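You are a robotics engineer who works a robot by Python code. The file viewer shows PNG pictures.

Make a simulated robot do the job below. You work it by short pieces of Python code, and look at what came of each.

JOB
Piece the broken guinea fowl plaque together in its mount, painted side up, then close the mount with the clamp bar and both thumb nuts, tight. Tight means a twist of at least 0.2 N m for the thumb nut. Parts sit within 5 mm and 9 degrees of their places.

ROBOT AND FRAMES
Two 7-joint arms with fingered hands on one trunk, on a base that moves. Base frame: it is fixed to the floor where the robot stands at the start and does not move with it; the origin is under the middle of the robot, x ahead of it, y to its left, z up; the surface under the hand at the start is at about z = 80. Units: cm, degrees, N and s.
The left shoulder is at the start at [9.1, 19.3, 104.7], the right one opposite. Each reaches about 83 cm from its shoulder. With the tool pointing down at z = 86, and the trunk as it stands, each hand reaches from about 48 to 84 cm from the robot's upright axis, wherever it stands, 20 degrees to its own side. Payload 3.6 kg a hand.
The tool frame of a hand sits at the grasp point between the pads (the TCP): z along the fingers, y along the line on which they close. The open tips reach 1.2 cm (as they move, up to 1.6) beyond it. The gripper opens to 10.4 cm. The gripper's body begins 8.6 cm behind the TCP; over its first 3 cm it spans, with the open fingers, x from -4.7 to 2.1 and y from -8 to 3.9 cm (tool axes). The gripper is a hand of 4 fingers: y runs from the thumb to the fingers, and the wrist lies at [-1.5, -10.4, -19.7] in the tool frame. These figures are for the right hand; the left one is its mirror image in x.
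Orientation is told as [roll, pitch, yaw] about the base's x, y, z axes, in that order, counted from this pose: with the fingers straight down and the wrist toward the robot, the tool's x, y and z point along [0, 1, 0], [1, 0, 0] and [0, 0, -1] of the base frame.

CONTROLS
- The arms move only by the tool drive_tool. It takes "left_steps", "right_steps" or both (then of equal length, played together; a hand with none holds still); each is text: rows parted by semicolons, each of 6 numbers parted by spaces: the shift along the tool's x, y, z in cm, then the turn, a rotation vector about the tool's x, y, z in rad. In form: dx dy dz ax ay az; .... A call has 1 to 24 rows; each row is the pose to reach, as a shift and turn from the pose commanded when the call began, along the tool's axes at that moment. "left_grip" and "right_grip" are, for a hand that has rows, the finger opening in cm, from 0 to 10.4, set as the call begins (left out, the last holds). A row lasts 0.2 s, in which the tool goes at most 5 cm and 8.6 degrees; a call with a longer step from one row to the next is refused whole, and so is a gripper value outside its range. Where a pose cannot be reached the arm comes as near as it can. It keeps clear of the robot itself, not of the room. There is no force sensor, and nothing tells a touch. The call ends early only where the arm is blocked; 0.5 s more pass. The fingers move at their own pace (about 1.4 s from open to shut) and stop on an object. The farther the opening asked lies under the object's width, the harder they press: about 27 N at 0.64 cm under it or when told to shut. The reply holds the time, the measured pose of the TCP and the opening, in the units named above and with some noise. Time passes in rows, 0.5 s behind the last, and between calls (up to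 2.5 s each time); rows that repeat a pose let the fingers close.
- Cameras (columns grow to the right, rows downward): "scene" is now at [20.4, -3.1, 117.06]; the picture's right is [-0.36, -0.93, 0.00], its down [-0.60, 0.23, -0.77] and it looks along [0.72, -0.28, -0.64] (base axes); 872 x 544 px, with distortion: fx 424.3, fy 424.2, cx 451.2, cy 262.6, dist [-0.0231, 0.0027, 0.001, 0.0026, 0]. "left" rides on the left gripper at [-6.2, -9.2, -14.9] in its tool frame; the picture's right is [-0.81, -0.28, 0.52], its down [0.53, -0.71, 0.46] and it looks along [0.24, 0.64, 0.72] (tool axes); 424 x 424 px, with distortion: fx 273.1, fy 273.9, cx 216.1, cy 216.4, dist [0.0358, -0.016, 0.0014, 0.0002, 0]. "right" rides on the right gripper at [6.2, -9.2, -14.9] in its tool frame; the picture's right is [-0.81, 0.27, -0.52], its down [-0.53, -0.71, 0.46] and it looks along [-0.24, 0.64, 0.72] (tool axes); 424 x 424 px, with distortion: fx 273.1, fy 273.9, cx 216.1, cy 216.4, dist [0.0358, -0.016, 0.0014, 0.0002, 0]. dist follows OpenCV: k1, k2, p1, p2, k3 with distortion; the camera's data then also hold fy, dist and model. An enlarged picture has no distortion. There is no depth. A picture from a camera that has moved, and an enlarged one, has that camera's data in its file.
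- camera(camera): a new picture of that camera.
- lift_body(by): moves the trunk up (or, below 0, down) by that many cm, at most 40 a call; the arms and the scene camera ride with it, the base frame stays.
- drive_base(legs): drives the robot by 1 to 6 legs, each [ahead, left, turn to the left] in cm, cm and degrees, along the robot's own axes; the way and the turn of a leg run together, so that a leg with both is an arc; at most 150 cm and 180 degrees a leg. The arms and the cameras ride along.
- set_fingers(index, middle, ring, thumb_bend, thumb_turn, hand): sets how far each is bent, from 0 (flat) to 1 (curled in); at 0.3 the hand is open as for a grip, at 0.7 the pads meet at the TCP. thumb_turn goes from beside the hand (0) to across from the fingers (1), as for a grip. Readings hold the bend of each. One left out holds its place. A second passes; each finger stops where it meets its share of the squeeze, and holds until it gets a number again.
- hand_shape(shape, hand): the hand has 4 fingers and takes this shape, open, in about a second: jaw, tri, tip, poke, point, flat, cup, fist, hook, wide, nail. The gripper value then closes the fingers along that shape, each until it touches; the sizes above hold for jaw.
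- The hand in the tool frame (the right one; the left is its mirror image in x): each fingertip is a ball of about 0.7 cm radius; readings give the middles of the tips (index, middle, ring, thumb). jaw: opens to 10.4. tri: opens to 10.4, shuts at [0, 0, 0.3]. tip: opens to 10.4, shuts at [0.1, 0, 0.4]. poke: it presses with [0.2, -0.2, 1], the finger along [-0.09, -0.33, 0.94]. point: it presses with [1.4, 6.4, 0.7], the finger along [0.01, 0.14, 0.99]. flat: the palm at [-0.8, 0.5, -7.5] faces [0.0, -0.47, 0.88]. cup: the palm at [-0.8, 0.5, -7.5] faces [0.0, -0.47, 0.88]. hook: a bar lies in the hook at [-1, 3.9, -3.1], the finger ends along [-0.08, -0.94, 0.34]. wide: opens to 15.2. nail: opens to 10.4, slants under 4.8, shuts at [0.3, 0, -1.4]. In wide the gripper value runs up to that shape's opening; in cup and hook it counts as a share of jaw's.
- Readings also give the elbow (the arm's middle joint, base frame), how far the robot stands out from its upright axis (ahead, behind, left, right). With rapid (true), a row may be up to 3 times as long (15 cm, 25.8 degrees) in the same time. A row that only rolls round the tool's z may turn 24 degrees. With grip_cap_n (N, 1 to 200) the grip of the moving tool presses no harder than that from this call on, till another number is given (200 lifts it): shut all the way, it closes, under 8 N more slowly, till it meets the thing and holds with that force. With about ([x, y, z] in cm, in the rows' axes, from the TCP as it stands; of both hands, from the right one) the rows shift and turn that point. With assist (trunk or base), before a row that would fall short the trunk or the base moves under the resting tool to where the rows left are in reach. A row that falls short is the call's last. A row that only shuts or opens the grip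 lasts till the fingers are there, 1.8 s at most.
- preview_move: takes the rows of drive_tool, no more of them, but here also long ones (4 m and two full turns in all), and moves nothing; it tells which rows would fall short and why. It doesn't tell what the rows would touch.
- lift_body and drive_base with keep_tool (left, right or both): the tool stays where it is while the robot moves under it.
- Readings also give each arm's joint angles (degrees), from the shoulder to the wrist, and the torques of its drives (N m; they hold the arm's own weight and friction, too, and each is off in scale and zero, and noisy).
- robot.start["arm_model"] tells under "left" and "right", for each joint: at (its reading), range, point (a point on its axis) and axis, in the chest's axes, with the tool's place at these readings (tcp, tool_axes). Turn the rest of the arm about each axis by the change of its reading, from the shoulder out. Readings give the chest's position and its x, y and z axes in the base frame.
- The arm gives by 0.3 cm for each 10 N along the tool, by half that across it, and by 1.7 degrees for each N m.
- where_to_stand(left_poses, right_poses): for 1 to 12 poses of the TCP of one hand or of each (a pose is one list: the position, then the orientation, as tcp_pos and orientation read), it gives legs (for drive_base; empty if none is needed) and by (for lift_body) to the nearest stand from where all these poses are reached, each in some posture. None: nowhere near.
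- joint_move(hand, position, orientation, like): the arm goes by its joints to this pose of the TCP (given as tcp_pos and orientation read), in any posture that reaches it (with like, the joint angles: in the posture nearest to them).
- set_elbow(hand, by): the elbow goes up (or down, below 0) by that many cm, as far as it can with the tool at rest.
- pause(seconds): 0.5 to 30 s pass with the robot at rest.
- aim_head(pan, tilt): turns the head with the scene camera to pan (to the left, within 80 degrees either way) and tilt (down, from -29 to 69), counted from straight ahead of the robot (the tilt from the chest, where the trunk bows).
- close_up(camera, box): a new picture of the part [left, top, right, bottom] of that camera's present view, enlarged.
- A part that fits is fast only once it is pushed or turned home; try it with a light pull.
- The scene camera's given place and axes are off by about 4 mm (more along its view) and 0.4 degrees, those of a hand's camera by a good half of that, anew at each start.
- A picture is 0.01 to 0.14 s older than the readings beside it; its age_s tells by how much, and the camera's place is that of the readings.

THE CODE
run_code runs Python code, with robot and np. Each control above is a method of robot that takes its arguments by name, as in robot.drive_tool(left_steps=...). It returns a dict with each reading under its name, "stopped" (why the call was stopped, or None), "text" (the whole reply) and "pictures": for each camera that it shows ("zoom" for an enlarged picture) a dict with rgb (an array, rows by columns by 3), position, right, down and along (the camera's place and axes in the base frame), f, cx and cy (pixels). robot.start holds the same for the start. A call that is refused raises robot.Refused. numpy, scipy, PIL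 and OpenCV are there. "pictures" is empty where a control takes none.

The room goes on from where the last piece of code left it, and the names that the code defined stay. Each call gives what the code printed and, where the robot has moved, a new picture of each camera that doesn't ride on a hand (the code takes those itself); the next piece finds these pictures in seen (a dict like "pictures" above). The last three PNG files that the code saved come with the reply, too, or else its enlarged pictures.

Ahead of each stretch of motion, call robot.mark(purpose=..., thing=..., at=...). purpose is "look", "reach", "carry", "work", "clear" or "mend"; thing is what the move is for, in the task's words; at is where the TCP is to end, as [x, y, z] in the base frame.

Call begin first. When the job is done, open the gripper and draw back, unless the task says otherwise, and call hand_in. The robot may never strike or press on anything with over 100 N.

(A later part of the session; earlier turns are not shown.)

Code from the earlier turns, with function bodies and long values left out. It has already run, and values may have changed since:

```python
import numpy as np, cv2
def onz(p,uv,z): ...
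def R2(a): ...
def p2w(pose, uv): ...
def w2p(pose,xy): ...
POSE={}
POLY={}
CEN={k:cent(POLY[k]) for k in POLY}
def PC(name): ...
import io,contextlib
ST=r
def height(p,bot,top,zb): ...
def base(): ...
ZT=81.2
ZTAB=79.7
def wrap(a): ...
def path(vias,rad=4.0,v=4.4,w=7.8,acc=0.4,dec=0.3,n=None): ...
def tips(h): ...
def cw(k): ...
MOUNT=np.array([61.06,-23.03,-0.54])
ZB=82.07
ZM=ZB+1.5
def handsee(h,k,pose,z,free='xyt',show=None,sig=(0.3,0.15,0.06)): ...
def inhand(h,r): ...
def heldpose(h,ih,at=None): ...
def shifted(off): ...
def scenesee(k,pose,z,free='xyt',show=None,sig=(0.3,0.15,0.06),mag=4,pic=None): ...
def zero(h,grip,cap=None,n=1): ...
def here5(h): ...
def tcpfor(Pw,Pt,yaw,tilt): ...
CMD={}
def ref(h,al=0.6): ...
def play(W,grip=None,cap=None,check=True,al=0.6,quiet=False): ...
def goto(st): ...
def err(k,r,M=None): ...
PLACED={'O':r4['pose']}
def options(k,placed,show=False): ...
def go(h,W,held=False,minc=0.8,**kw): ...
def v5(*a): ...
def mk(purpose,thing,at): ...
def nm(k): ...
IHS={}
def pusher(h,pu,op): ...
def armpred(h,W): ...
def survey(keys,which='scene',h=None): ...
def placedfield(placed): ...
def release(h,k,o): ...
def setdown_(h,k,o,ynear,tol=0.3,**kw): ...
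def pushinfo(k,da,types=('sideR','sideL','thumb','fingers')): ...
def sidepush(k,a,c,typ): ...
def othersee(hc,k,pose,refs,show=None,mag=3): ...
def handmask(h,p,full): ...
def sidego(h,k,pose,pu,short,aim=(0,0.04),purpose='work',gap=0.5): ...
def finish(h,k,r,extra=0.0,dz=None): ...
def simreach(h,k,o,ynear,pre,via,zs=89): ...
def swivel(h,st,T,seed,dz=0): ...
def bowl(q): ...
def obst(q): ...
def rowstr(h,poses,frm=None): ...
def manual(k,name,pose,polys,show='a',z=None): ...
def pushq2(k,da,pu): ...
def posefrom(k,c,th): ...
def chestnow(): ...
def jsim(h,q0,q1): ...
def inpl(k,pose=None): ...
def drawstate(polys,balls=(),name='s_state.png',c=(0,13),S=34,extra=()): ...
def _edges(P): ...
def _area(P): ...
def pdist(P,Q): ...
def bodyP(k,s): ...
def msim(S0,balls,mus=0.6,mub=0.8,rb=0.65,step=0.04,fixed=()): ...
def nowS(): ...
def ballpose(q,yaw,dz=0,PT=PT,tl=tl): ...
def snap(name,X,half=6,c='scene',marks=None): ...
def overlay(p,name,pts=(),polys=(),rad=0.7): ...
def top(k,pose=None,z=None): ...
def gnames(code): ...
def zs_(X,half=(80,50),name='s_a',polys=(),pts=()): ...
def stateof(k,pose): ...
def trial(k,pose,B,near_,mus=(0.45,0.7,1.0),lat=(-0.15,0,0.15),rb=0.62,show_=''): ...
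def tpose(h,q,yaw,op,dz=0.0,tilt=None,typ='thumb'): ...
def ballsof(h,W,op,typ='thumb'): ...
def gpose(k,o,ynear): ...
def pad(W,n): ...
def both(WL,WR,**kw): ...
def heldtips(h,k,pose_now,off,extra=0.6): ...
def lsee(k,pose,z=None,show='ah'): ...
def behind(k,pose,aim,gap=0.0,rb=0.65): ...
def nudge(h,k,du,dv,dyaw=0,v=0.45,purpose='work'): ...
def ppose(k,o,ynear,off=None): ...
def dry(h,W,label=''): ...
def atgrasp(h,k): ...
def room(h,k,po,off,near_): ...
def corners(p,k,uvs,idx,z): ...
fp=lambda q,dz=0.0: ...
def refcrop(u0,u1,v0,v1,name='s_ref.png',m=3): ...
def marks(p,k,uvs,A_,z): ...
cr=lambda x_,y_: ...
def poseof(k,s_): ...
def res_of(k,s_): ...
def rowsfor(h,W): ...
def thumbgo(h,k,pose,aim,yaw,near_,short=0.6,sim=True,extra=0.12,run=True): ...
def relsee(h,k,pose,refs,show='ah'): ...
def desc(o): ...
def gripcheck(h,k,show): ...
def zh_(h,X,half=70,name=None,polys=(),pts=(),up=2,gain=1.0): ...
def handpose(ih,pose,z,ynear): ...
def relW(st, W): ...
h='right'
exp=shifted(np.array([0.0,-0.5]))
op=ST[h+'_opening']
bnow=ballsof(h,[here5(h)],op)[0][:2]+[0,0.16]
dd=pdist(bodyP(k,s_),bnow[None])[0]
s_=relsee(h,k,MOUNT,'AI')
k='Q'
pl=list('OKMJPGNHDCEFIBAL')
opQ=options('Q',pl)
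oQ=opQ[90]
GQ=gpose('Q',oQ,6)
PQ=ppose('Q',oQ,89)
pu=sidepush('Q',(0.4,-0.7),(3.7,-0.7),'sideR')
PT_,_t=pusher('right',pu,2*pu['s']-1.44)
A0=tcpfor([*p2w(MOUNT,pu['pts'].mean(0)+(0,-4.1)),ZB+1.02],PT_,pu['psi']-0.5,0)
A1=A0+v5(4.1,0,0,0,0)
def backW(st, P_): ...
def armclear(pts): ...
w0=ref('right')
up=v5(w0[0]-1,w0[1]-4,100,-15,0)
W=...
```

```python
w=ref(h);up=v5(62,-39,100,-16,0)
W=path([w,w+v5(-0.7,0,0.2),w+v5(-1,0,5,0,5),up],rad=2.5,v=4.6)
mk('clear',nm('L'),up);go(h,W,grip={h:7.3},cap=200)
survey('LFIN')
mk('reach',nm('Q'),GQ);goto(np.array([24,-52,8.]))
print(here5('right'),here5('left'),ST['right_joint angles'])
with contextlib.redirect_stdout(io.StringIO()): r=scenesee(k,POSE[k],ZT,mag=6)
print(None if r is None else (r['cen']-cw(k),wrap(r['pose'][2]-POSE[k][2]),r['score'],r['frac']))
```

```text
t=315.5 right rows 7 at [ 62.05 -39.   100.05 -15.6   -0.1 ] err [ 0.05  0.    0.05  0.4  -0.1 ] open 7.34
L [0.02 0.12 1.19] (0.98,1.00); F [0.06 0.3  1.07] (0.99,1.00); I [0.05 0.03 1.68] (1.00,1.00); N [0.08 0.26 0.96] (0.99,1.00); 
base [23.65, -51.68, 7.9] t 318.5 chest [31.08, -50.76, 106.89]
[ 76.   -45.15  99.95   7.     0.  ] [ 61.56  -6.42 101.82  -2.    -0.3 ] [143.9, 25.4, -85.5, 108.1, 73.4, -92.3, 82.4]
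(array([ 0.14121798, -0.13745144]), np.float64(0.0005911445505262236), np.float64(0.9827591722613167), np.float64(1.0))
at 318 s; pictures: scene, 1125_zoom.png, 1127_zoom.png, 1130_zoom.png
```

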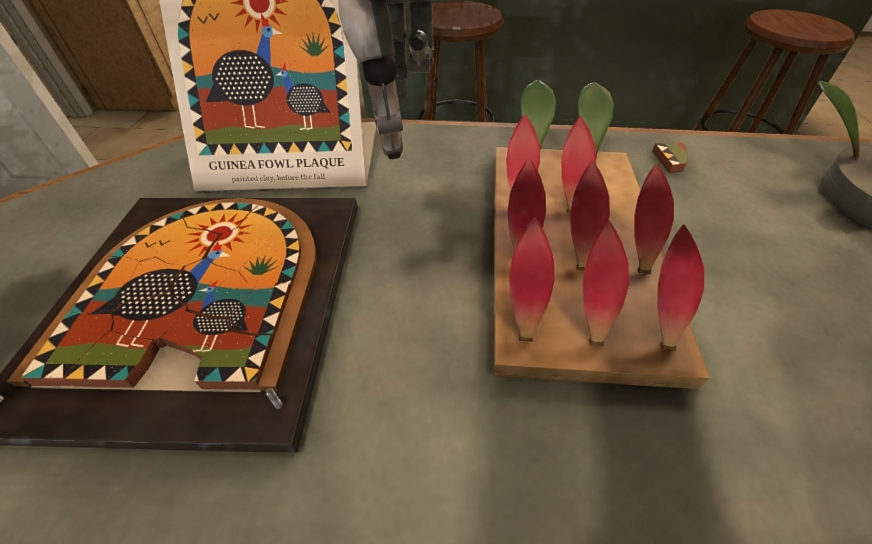

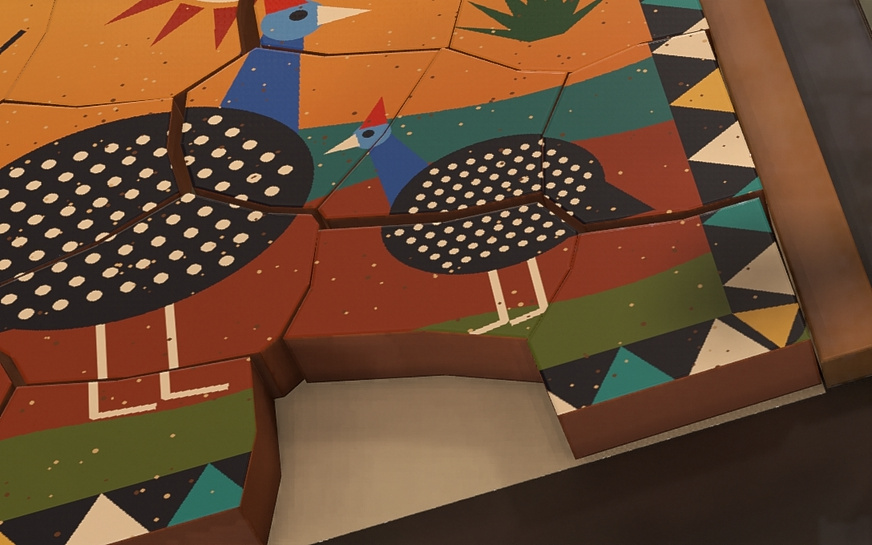

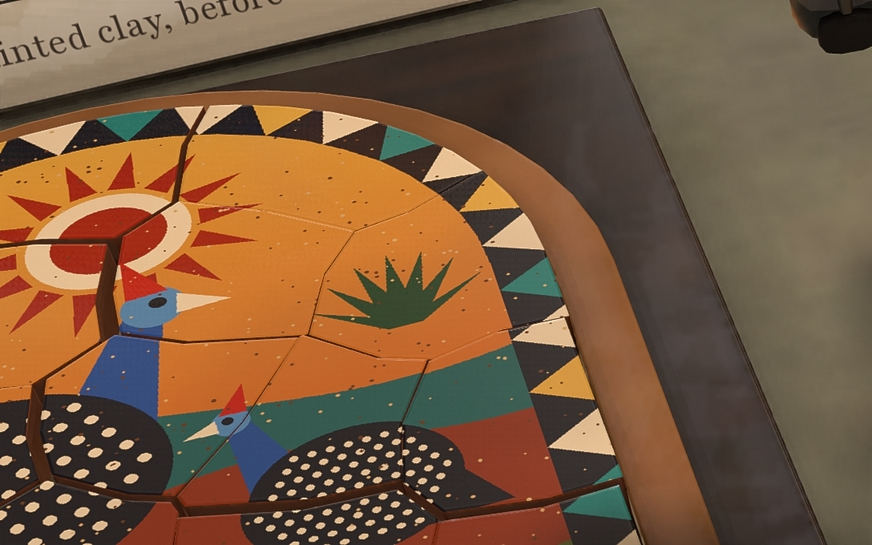

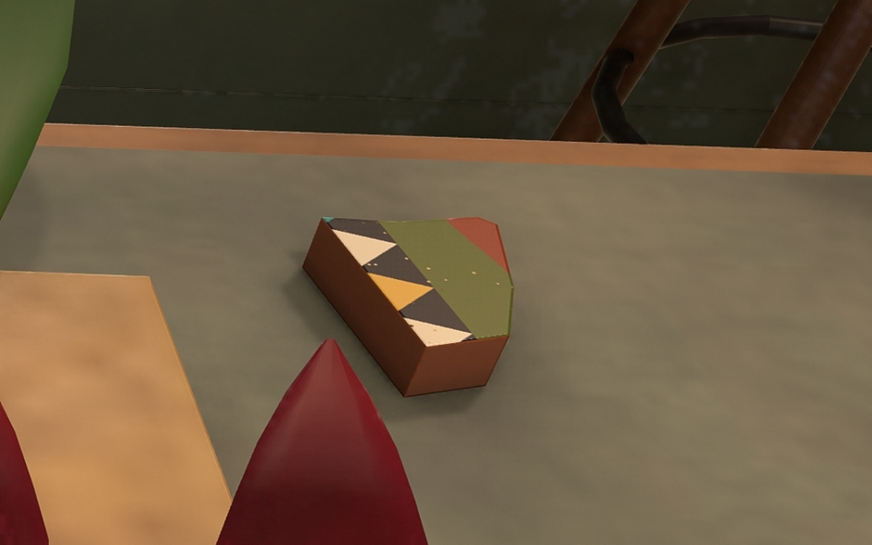

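```python
POSE['Q']=POSE['Q']+np.array([0.1,-0.1,0]);o=oQ;GQ=gpose('Q',oQ,6)
w=ref(h);W1=path([w,v5(92,-76,100,6,0),GQ+v5(0,0,11),GQ],rad=5,dec=0.22);D_,Er,pts_=dry(h,W1,'pick')
print(robot.preview_move(right_steps=rowsfor(h,W1))['text'][:40])
mk('reach',nm(k),GQ);go(h,W1,minc=0.3);atgrasp(h,k)
r=handsee(h,k,POSE[k],ZT,show='ah');print(r['cen']-cw(k))
T=tips(h);print(pdist(p2w(r['pose'],POLY[k]),T[[0,1,3],:2])[0],w2p(r['pose'],T[[0,1,3],:2]).round(2))
```

```text
pick rows 16 max err 0.0 at 11 max joint step 9.0 end [115.0, 50.0, -79.0, 53.0, 80.0, -51.0, 5.0] {'petals': (2.0, 15)}
every row is in reach
right fingertips a
clearance {'petals': (2.0, 15)}
t=322.6 right rows 16 at [ 99.28 -83.56  81.71   6.2   -0.2 ] err [ 0.06 -0.09  0.37 -0.19 -0.2 ] open 7.34
tips to outline [1.58, 1.93, 1.7] z [1.38 1.32 1.46] [116.6, 50.0, -83.4, 52.8, 82.2, -49.9, 5.5]
right cam Q: cen [ 99.39 -83.41] th -83.45 z 81.46 tilt [0. 0.] score 0.799 seen 0.86
[-0.07127998  0.03664804]
[1.66329131 1.98985473 1.63746534] [[-2.3   1.1 ]
 [-2.37  3.  ]
 [ 6.51  1.98]]
at 323 s; pictures: scene, ah.png
```

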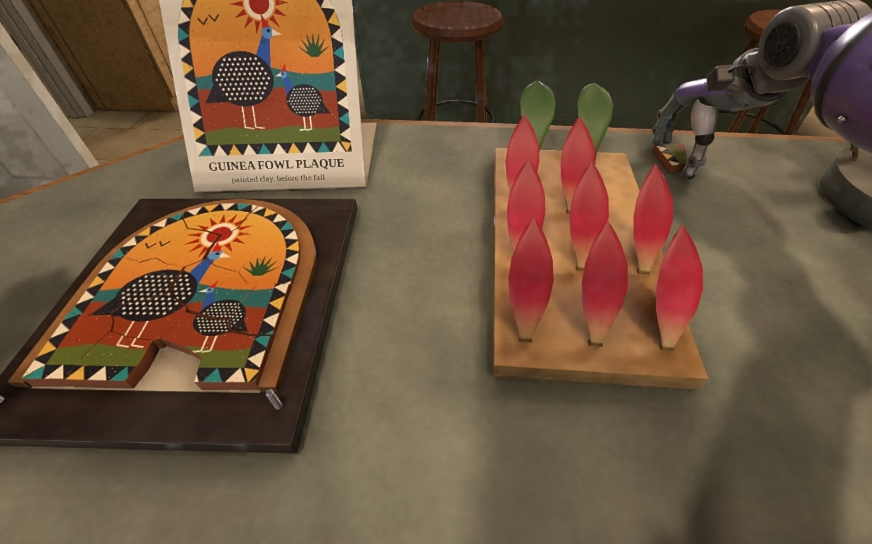

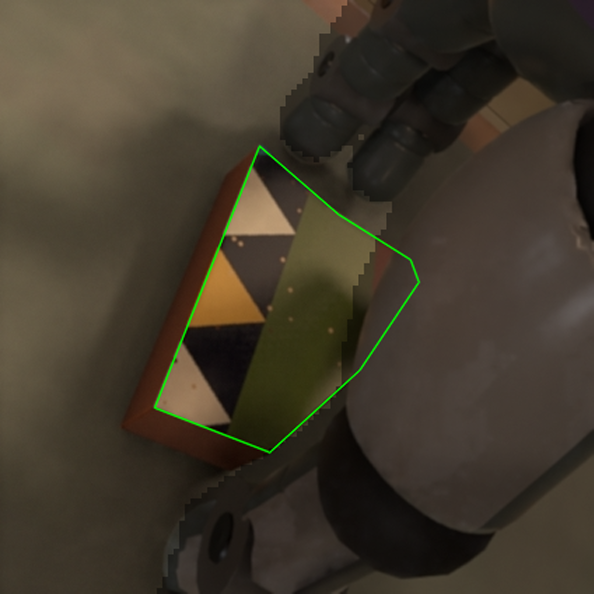

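```python
w=CMD[h].copy();e=w+v5(-0.03,0.25,-0.35,0,0)
play({h:path([w,e],v=0.5,acc=0.8,dec=0.6)},al=0,check=False);atgrasp(h,k)
_=zero(h,0,cap=10);po=gripcheck(h,k,'ah')
for off in ((0,-3.6),(0,-3.9)): room(h,k,po,np.array(off),'AL')
```

```text
t=323.3 right rows 2 at [ 99.18 -83.32  81.22   6.2   -0.2 ] err [-0.01 -0.1   0.23 -0.19 -0.2 ] open 7.33
tips to outline [1.47, 1.85, 1.74] z [0.89 0.83 0.97] [116.2, 49.8, -83.4, 53.0, 81.8, -49.5, 6.0]
t=324.6 right grip 0 -> 5.28 [99.18, -83.33, 81.22]
right cam Q: cen [ 99.36 -83.42] th -82.49 z 81.46 tilt [0. 0.] score 0.831 seen 0.64
moved [-0.1   0.02] 1.1 tips to outline [0.48, 0.34, 0.97] {'d': array([2.05872149, 1.76339747]), 'th': np.float64(-88.68584645935225), 'dz': np.float64(0.24187936429711954)}
[[-1.13, -2.72], [-0.71, -0.85], [5.87, -1.92]] [('A', 0.99), ('L', 2.03)] rim 4.75
[[-1.73, -2.7], [-1.32, -0.83], [6.48, -1.94]] [('A', 0.95), ('L', 2.06)] rim 4.14
piece to [('A', 0.5), ('L', 1.42)] rim 5.54
[[-1.13, -3.02], [-0.71, -1.15], [5.87, -2.22]] [('A', 1.29), ('L', 2.33)] rim 4.75
[[-1.73, -3.0], [-1.32, -1.13], [6.48, -2.24]] [('A', 1.25), ('L', 2.36)] rim 4.14
piece to [('A', 0.55), ('L', 1.69)] rim 5.54
at 325 s; pictures: scene, ah.png
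```

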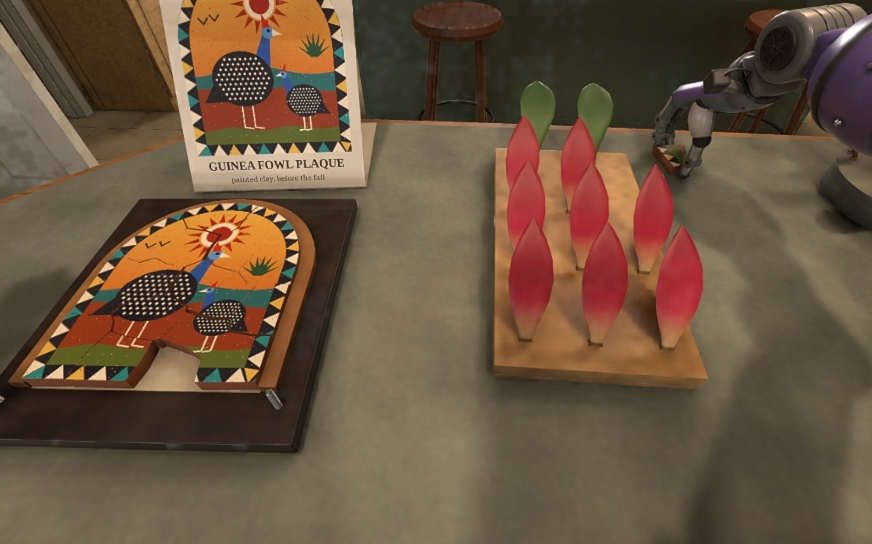

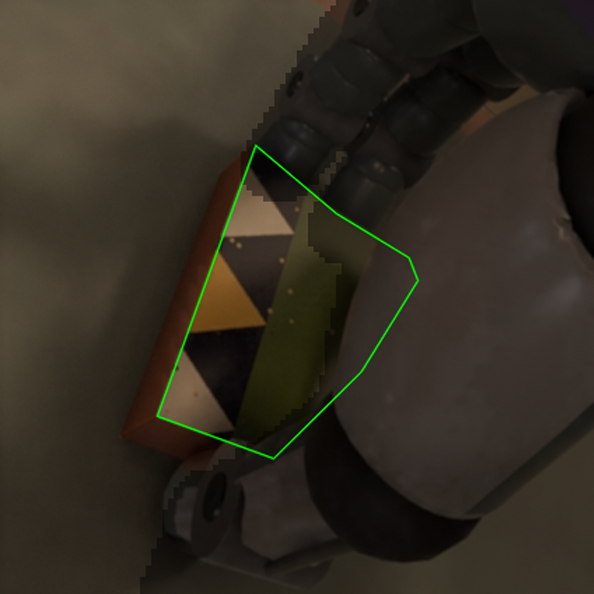

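```python
pv=robot.preview_move(right_steps='0 0 0 0 0 0');print(pv['text'],[k_ for k_ in pv])
r=handsee(h,k,po,ZT,show='ah')
import re,json
T=np.array(json.loads(pv['text'].split('(base frame): ')[1].split('\n')[0]));print(pdist(p2w(r['pose'],POLY[k]),T[[0,1,3],:2])[0])
```

```text
every row is in reach
right fingertips at the last pose, as now bent (base frame): [[102.3, -82.1, 80.7], [102.2, -83.9, 80.7], [98.8, -85.9, 86.6], [95.5, -83.7, 80.8]] ['stopped', 'text', 'every row is in reach', 'right fingertips at the last pose, as now bent (base frame)', 'pictures']
right cam Q: cen [ 99.36 -83.42] th -82.47 z 81.46 tilt [0. 0.] score 0.829 seen 0.64
[0.5197092  0.44626254 0.91185915]
at 325 s; pictures: scene, ah.png
```

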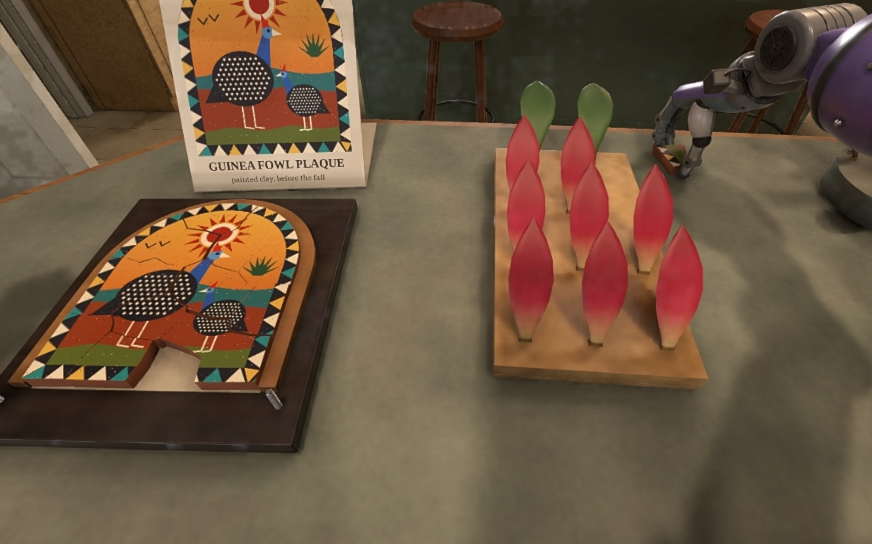

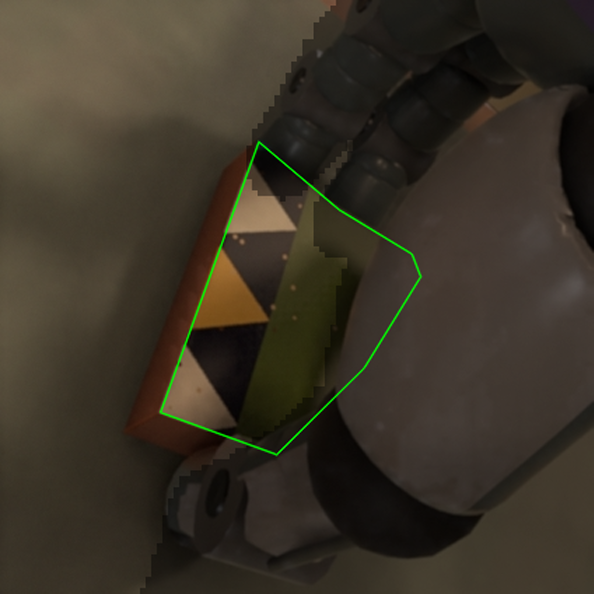

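```python
o=dict(oQ);o['off']=np.array([0.05,-3.85])
PQ=handpose(IHS[h],shifted(o['off']),ZM,89);mk('carry',nm(k),PQ)
w=ref(h);go(h,path([w,w+v5(0,0,10)],v=4.0,acc=0.3,dec=0.6),held=True,minc=-1)
po,z=heldpose(h,IHS[h]);r=handsee(h,k,po,z,show='ah');print(r['cen']-p2w(po,CEN[k]),wrap(r['pose'][2]-po[2]),ST['right_opening'],ST['right_fingertips'])
```

```text
clearance {'petals': (2.3, 0), 'rack': (2.8, 1)}
t=326.0 right rows 5 at [ 99.11 -83.38  91.15   6.3   -0.2 ] err [-0.07 -0.09  0.02  0.02 -0.08] open 4.8
right cam Q: cen [ 99.3 -83.4] th -82.29 z 91.39 tilt [0. 0.] score 0.791 seen 0.64
[0.0074377  0.07012088] 0.09990640403583484 4.8 [[0.83, 3.02, 0.4], [-0.93, 2.77, 0.37], [-2.54, -0.63, -6.47], [0.01, -3.47, 0.25]]
at 326 s; pictures: scene, ah.png
```

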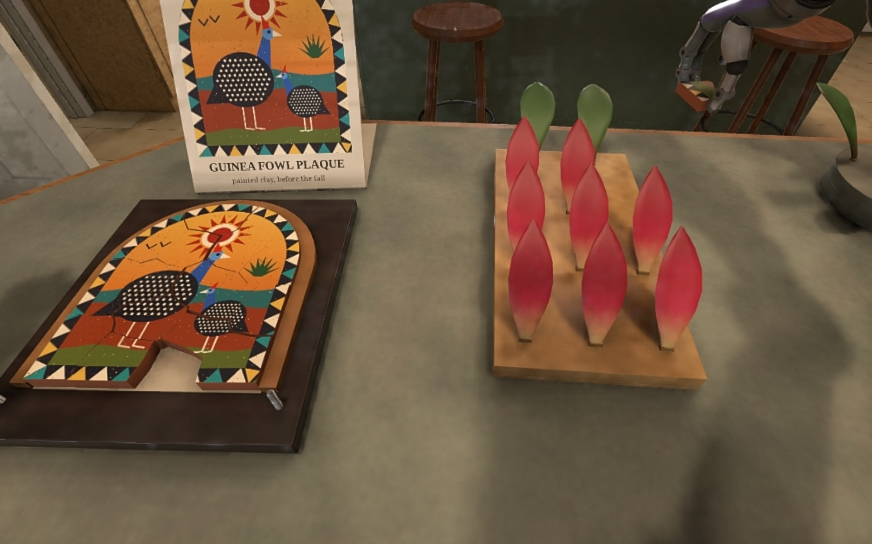

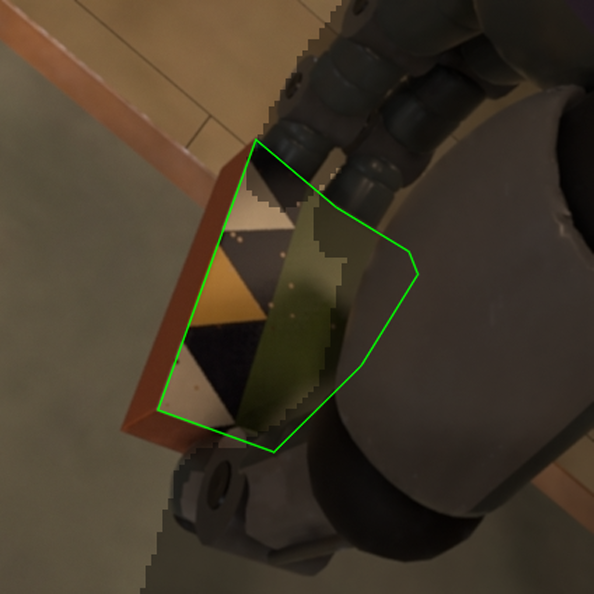

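```python
IHS[h]=inhand(h,r);IHS[h]['dz']=0.15;PQ=handpose(IHS[h],shifted(o['off']),ZM,89)
w=ref(h);W=path([w,w+v5(0,0,9),v5(66,-42,99.5,62,0),PQ+v5(0,0,7),PQ+v5(0,0,1.9)],rad=4,dec=0.25)
_=dry(h,W);mk('carry',nm(k),PQ);go(h,W,held=True)
po,z=heldpose(h,IHS[h]);print(stateof(k,po).round(2),z,ST['right_joint angles'],ST['right_elbow'])
r=handsee(h,k,po,z,show='ah');print(err(k,r))
for j in 'AL':
    rj=handsee(h,j,PLACED[j],ZM);print(j,None if rj is None else (err(j,rj)-stateof(j,PLACED[j])).round(2))
rs=scenesee(k,po,z,mag=6,show='as');print(None if rs is None else err(k,rs))
```

```text
rows 22 max err 0.0 at 1 max joint step 12.0 end [118.0, 3.0, -86.0, 103.0, 71.0, -60.0, 22.0] {'petals': (5.3, 9), 'fore-petals': (4.2, 21), 'upper-petals': (4.1, 21)}
clearance {'petals': (3.8, 0), 'fore-petals': (4.2, 21), 'upper-petals': (4.1, 21)}
t=330.9 right rows 22 at [ 58.89 -25.16  85.45  88.     0.2 ] err [-0.1   0.02  0.13 -0.05  0.2 ] open 4.76
[ 0.04 -3.95 -0.05] 85.60000000000001 [124.7, 2.6, -91.4, 102.5, 75.4, -54.3, 24.4] [66.06, -64.11, 105.7]
right cam Q: cen [ 58.89 -25.4 ] th -1.45 z 85.60 tilt [0. 0.] score 0.941 seen 0.71
[ 0.46 -4.   -0.91]
not seen
A None
<string>:26: RuntimeWarning: invalid value encountered in divide
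right cam L: cen [ 63.27 -31.06] th 1.18 z 83.57 tilt [0. 0.] score 0.988 seen 0.09
L [ 0.14 -0.11  0.53]
scene Q: cen [ 58.97 -25.23] th -1.49 z 85.60 tilt [0. 0.] score 0.818 seen 0.73
[ 0.28 -3.91 -0.95]
at 331 s; pictures: scene, ah.png, as.png
```

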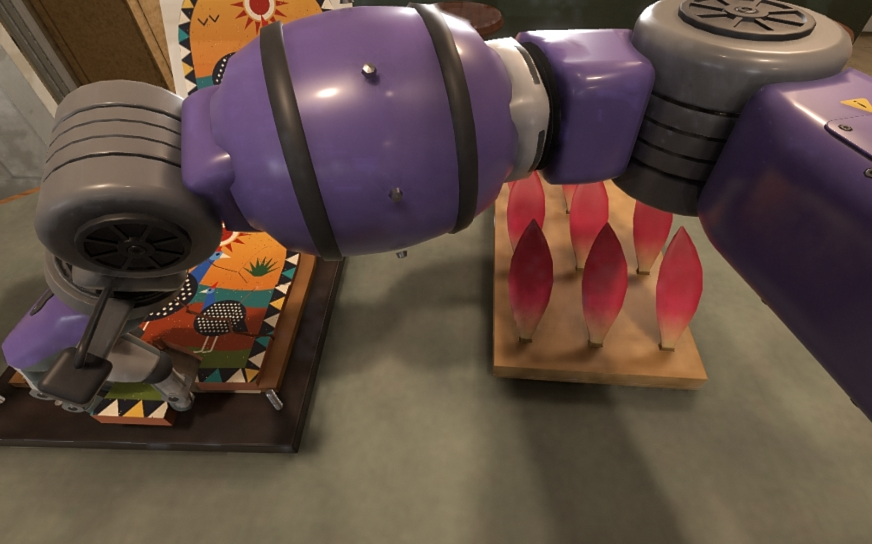

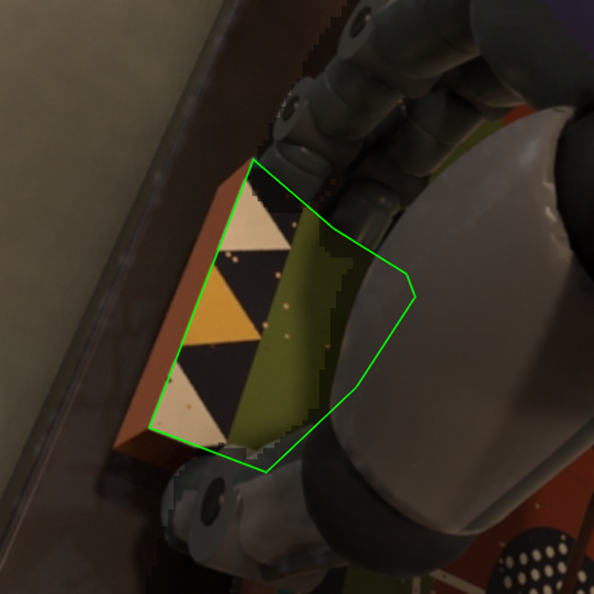

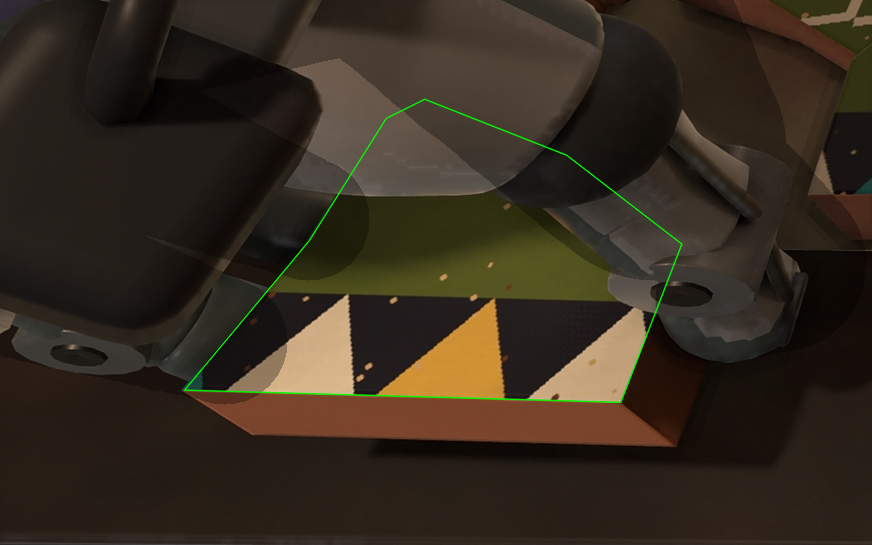

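```python
w=CMD[h].copy();e=w+v5(R2(MOUNT[2])@np.array([0.03,0.28]),-1.95,0.9,0)
mk('carry',nm(k),e);play({h:path([w,e+v5(0,0,1.5),e],rad=0.2,v=0.8,acc=0.6,dec=0.4)},al=0,check=False)
exp=shifted(np.array([0.02,-3.87]));rs=scenesee(k,exp,ZM,mag=6,show='as');print(err(k,rs));r=handsee(h,k,exp,ZM);print(err(k,r))
assert np.abs(err(k,rs)[:2]-[0.02,-3.87]).max()<0.35
_=zero(h,6.2,cap=200)
rs=scenesee(k,exp,ZM,mag=6,show='as');print(err(k,rs));r=handsee(h,k,exp,ZM,show='ah');print(err(k,r))
T=tips(h);Tp=w2p(MOUNT,T[:,:2]);print(Tp.round(2),pdist(inpl(k,rs['pose']),Tp[[0,1,3]])[0],T[:,2]-ZB,pdist(inpl('A'),Tp[[0,1]])[0],ST['right_elbow'])
```

```text
t=332.0 right rows 4 at [ 58.99 -25.02  83.33  88.8    0.2 ] err [-0.03 -0.12 -0.04 -0.15  0.2 ] open 4.62
scene Q: cen [ 59.11 -24.88] th 0.25 z 83.57 tilt [0. 0.] score 0.736 seen 0.72
[-0.07 -3.77  0.79]
right cam Q: cen [ 59.07 -25.03] th 0.11 z 83.57 tilt [0. 0.] score 0.944 seen 0.67
[ 0.08 -3.82  0.65]
t=333.4 right grip 6.2 -> 6.23 [59.04, -24.85, 83.44]
scene Q: cen [ 59.03 -25.01] th -0.13 z 83.57 tilt [0. 0.] score 0.735 seen 0.85
[ 0.06 -3.86  0.41]
right cam Q: cen [ 58.98 -25.12] th -0.11 z 83.57 tilt [0. 0.] score 0.952 seen 0.80
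[ 0.17 -3.91  0.43]
[[-1.97 -2.96]
 [-1.91 -1.03]
 [ 2.55  0.52]
 [ 5.82 -2.06]] [1.3848545  1.5862228  0.86927557] [0.98511424 0.9718156  6.9167717  1.06689499] [3.08555742 1.14710959] [65.85, -63.64, 104.76]
at 333 s; pictures: scene, as.png, ah.png
```

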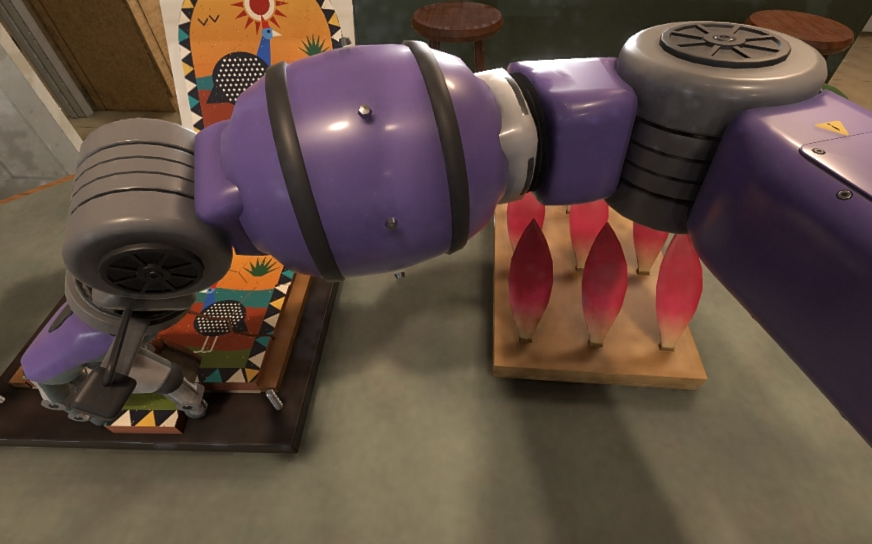

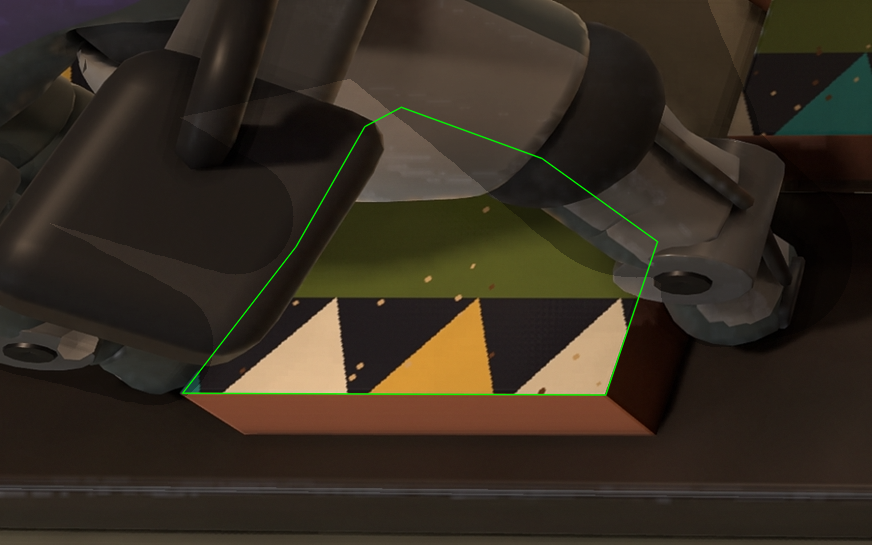

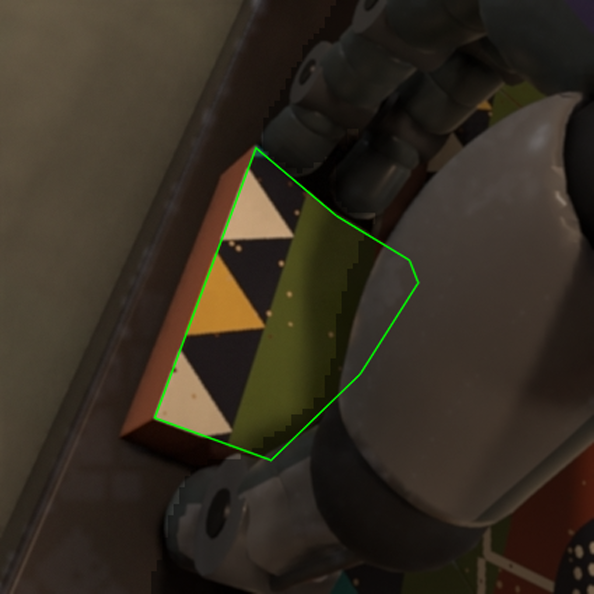

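```python
po=poseof(k,[0.08,-3.87,0.4]);pu=sidepush('Q',(0.0,-0.7),(3.1,-0.7),'sideR');pu['psi']-=2.5;print(pu)
exp=sidego(h,k,po,pu,0.75,aim=(-0.04,0.08))
p=zs_(np.r_[p2w(exp,CEN[k]),ZM],half=(73,45.5),polys=[top(k,exp,ZM),top('L'),top('A')])
p2=zh_(h,np.r_[p2w(exp,CEN[k]),ZM],half=90,polys=[top(k,exp,ZM),top('L'),top('A')],gain=1.5);print(stateof(k,exp),ST['right_elbow'])
```

```text
{'type': 'sideR', 'pts': array([[ 0.  , -0.67],
       [ 3.1 , -0.67]]), 'psi': np.float64(103.41183621249479), 's': np.float64(1.4908051515875576), 'an': 0, 'base': np.float64(3.1)}
clearance {'fore-petals': (3.1, 11), 'upper-petals': (3.3, 11)}
t=336.9 right rows 12 at [ 59.22 -24.61  83.49 103.3   -0.1 ] err [-0.08  0.02  0.05  0.43 -0.1 ] open 1.5
[-0.02245978 -0.66979487  0.        ] [66.17, -63.32, 103.66]
at 337 s; pictures: scene, s_a.png, r_z.png
```

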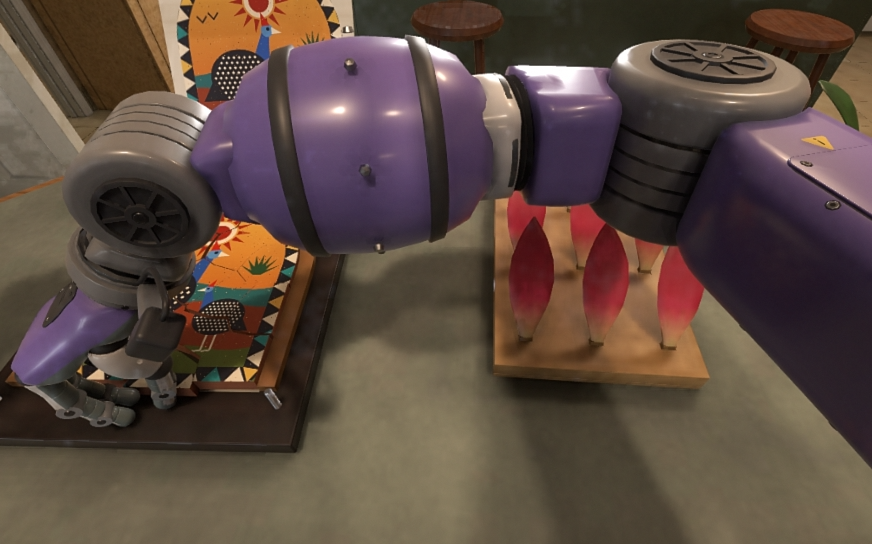

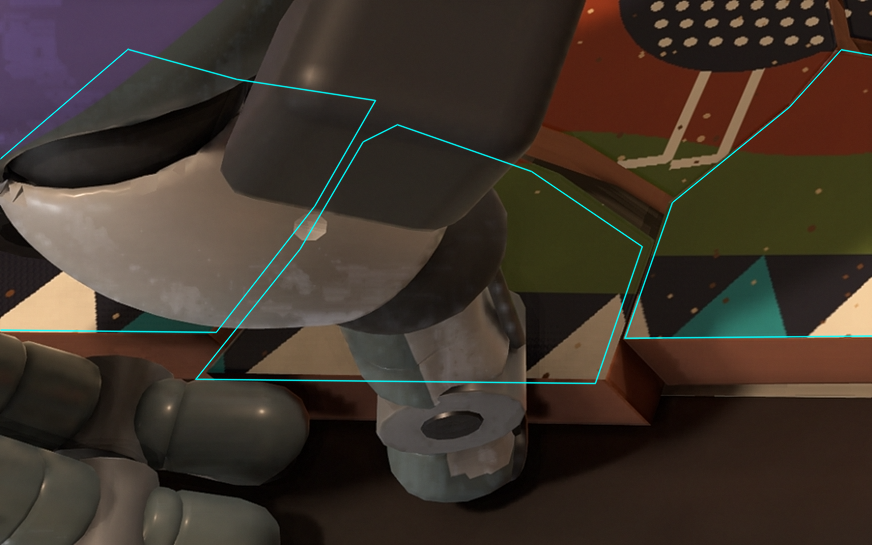

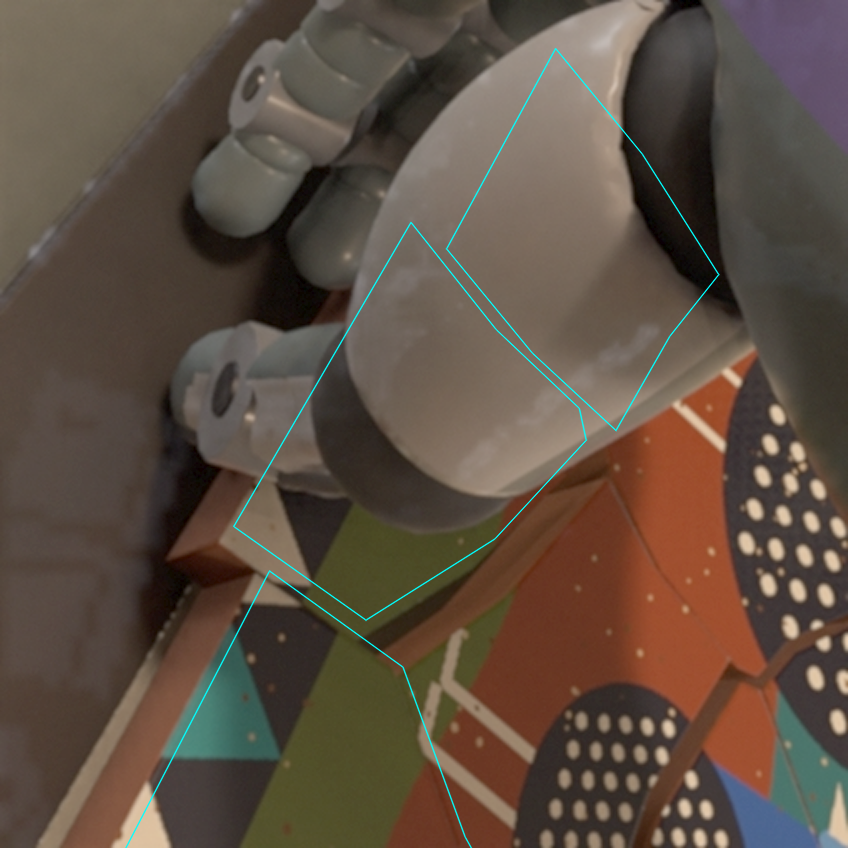

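```python
s_,d_=corners(p,k,[(207,373),(607,376)],[0,1],ZM);print(s_.round(2),d_)
nudge(h,k,float(np.clip(0.0-s_[0],-0.12,0.12)),float(0.06-d_[:,1].mean()),dyaw=float(np.clip(-s_[2],-1.5,1.5)),v=0.2)
p=zs_(np.r_[p2w(MOUNT,CEN[k]),ZM],half=(73,45.5),polys=[top(k,MOUNT,ZM),top('L'),top('A')])
```

```text
[ 0.1  -0.57  0.18] [[ 0.1  -0.58]
 [ 0.11 -0.56]]
t=338.1 right rows 5 at [ 60.02 -24.73  83.69 102.9   -0.  ] err [ 0.09 -0.19  0.25  0.21 -0.  ] open 1.51
at 338 s; pictures: scene, s_a.png
```

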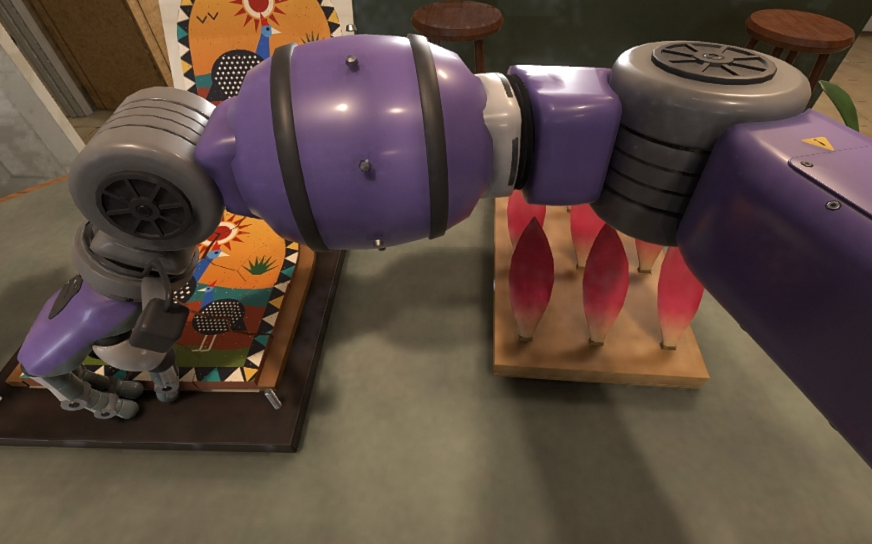

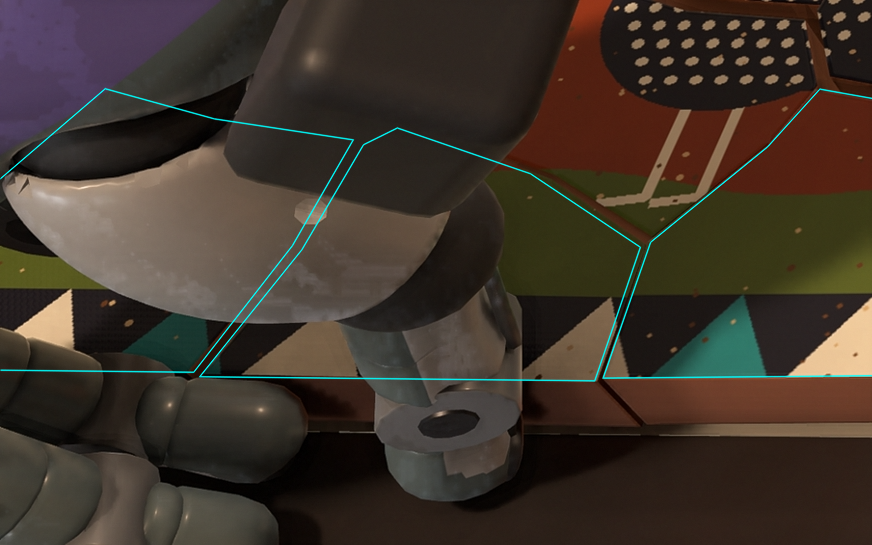

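```python
PLACED['Q']=poseof('Q',[0.02,0.06,0])
W3d=lambda p_,uv,z_:onz(p_,np.array(uv,float),z_).ravel()
p=PC('s_bar1');print('bar corner heights',height(p,np.array((353,393.)),np.array((389,348.)),ZTAB),height(p,np.array((262,313.)),np.array((297,263.)),ZTAB))
c1,c2=W3d(p,(353,393),ZTAB),W3d(p,(262,313),ZTAB);print('bottom corners',c1.round(2),c2.round(2),np.linalg.norm(c1-c2))
for z_ in (81.36,81.46): print(z_,W3d(p,(389,348),z_).round(2),W3d(p,(297,263),z_).round(2),'hole',W3d(p,(403.5,284.5),z_).round(2),np.linalg.norm(W3d(p,(381,279),z_)-W3d(p,(426,290),z_)).round(2))
p=PC('s_sr1');print('stud',W3d(p,(444.5,326),ZB).round(2),height(p,np.array((444.5,326.)),np.array((425,219.)),ZB),'dia',np.linalg.norm(W3d(p,(427,327),ZB)-W3d(p,(462,323),ZB)).round(2),'tip dia',np.linalg.norm(W3d(p,(413.5,220),84.9)-W3d(p,(437,218),84.9)).round(2))
p=PC('s_n1');print('plate h',height(p,np.array((345,443.)),np.array((367,413.)),ZTAB),height(p,np.array((543,477.)),np.array((566,447.)),ZTAB))
def los(C_,X_,pts):  # least clearance of the sight line from the forearm, wrist and upper arm
    t=np.linspace(0,1,60)[:,None];Ls=C_+(X_-C_)*t;out=[]
    for a,b,r_ in ((pts[3],pts[5],np.array([5,5.5,6.2,6.2,6.2,5.5,5])),(pts[1],pts[3],np.full(7,5.5))):
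        S_=a+(b-a)*np.linspace(0,1,7)[:,None];out.append((np.linalg.norm(Ls[:,None]-S_[None],axis=2)-r_).min())
    return round(float(min(out)),1)
Cnow=np.array(PC('s_b')['position']);print(Cnow,base());w0=ref('right');up=v5(60,-40,96,50,0)
for st6 in ([11,-23,0],[11,-14,0],[12,-12,-8],[8,-18,0]):
    st6=np.array(st6,float);tg=v5(59.75,-23,86.5,-0.5,0)
    Q_,Er,pts_=armpred('right',np.vstack([path([w0,up]),path([up,relW(st6,[tg])[0]])]));P_=backW(st6,pts_[-1]);C_=backW(st6,Cnow[None])[0]
    print(st6,np.degrees(Q_[-1]).round(),Er.max().round(1),[los(C_,np.array(X_),P_) for X_ in ([59.65,-35.55,86.7],[59.65,-35.55,83],[59.85,-10.5,86.7])])
```

```text
bar corner heights (array([ 46.2, -74.3,  80. ]), np.float64(81.3)) (array([ 48.4, -74.3,  80. ]), np.float64(81.4))
bottom corners [ 46.18 -74.25  79.96] [ 48.4  -74.3   79.96] 2.22006601055894
81.36 [ 46.15 -74.15  81.36] [ 48.44 -74.33  81.36] hole [ 47.23 -75.76  81.36] 0.78
81.46 [ 46.1  -74.03  81.46] [ 48.39 -74.21  81.46] hole [ 47.19 -75.64  81.46] 0.78
stud [ 59.65 -35.49  82.07] (array([ 59.7, -35.5,  82.1]), np.float64(84.9)) dia 0.62 tip dia 0.39
plate h (array([ 54. , -88.8,  80. ]), np.float64(80.8)) (array([ 51.4, -91.9,  80. ]), np.float64(80.8))
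[ 44.3250092  -50.31486168 116.52240971] [ 23.67 -51.71   7.9 ]
[ 11. -23.   0.] [130.  25. -94. 122.  56. -91.  97.] 0.0 [0.6, 1.6, 3.5]
[ 11. -14.   0.] [127.  44. -91. 130.  54. -87.  88.] 0.0 [0.8, 1.9, 7.6]
[ 12. -12.  -8.] [127.  37. -91. 127.  55. -85.  85.] 0.0 [0.5, 1.7, 7.1]
[  8. -18.   0.] [128.  35. -92. 121.  55. -87.  88.] 0.0 [1.1, 2.4, 6.6]
at 338 s; pictures: none, as the robot has not moved
```

```python
w=ref(h);E_=v5(73.5,-57,100,42,0)
W=path([w,w+v5(-0.8,0,0.2),w+v5(-1,0,6),v5(63,-38,99.5,70,0),E_],rad=3,v=4.6);_=dry(h,W)
mk('clear',nm('Q'),E_);go(h,W,grip={h:4.6},cap=200);print(ST['right_joint angles'])
survey('OKMJPGNHDCEFIBALQ')
zs_(np.r_[p2w(MOUNT,np.array([0,9.])),ZM],half=(180,112))
```

```text
rows 13 max err 0.0 at 0 max joint step 9.0 end [134.0, 55.0, -73.0, 121.0, 87.0, -78.0, 34.0] {'petals': (5.6, 12), 'fore-petals': (4.9, 0)}
clearance {'petals': (5.6, 12), 'fore-petals': (4.9, 0)}
t=341.2 right rows 13 at [ 73.56 -56.92  99.85  42.4    0.  ] err [ 0.06  0.08 -0.15  0.4   0.  ] open 4.58
[139.6, 56.4, -80.3, 121.1, 88.9, -72.9, 33.8]
O [-0.15  0.11  0.45] (0.98,1.00); K [-0.02  0.16  0.55] (0.99,1.00); M [-0.19  0.05  0.06] (0.98,1.00); J [-0.28 -0.   -0.32] (0.97,1.00); P [-0.17 -0.02  1.64] (0.99,1.00); G [0.08 0.18 0.68] (0.99,1.00); N [0.05 0.24 1.02] (0.99,1.00); H [0.07 0.15 0.81] (0.99,1.00); D [0.07 0.26 1.54] (0.99,1.00); C [-0.11  0.05  1.33] (0.99,1.00); E [0.04 0.02 0.57] (0.99,1.00); F [0.03 0.28 1.1 ] (0.99,1.00); I [0.01 0.04 1.09] (0.99,1.00); B [-0.12  0.09  1.31] (0.99,1.00); A [-0.12  0.05 -0.04] (0.99,1.00); L [-0.02  0.1   1.16] (0.99,1.00); Q [ 0.06  0.03 -0.6 ] (0.99,1.00);
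at 341 s; pictures: scene, s_a.png
```

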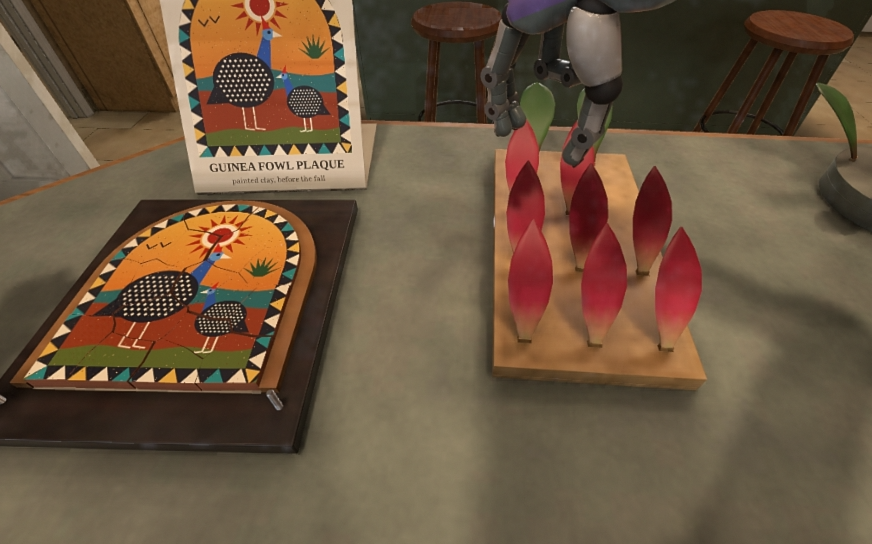

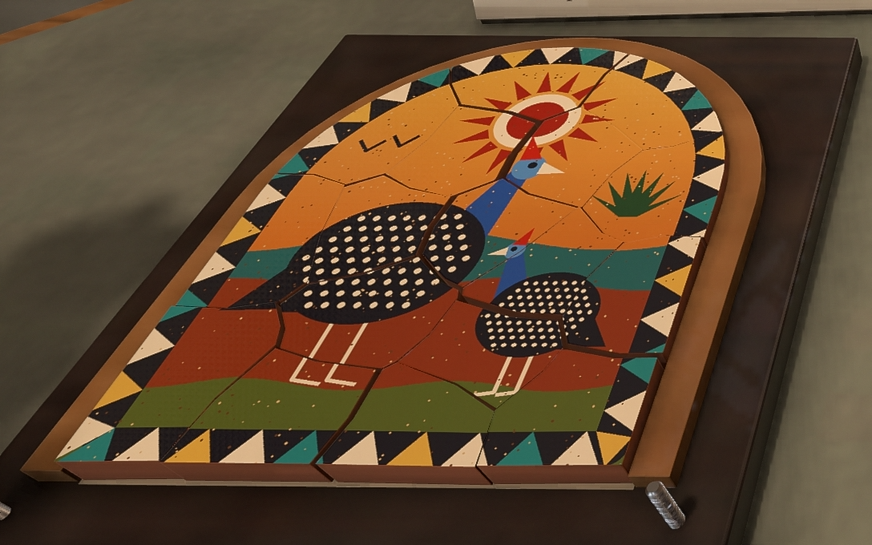

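```python
mk('reach','clamp bar',[46.65,-88.3,81.5]);goto(np.array([14,-48,-38.]))
print(here5('right'),here5('left'),ST['right_joint angles'])
zs_([47.3,-76,81],half=(73,45.5),name='s_bar2');zs_([45.9,-100.5,81],half=(73,45.5),name='s_bar3');zs_([56.3,-92.8,82],half=(73,45.5),name='s_n2')
```

```text
base [14.32, -47.67, -38.3] t 343.8 chest [19.89, -52.66, 107.18]
[ 44.98 -87.41  99.84  -4.1    0.1 ] [ 73.04 -43.81 101.91 -47.9   -0.1 ] [139.7, 56.3, -80.4, 121.3, 88.6, -73.0, 34.5]
at 344 s; pictures: scene, s_bar2.png, s_bar3.png, s_n2.png
```

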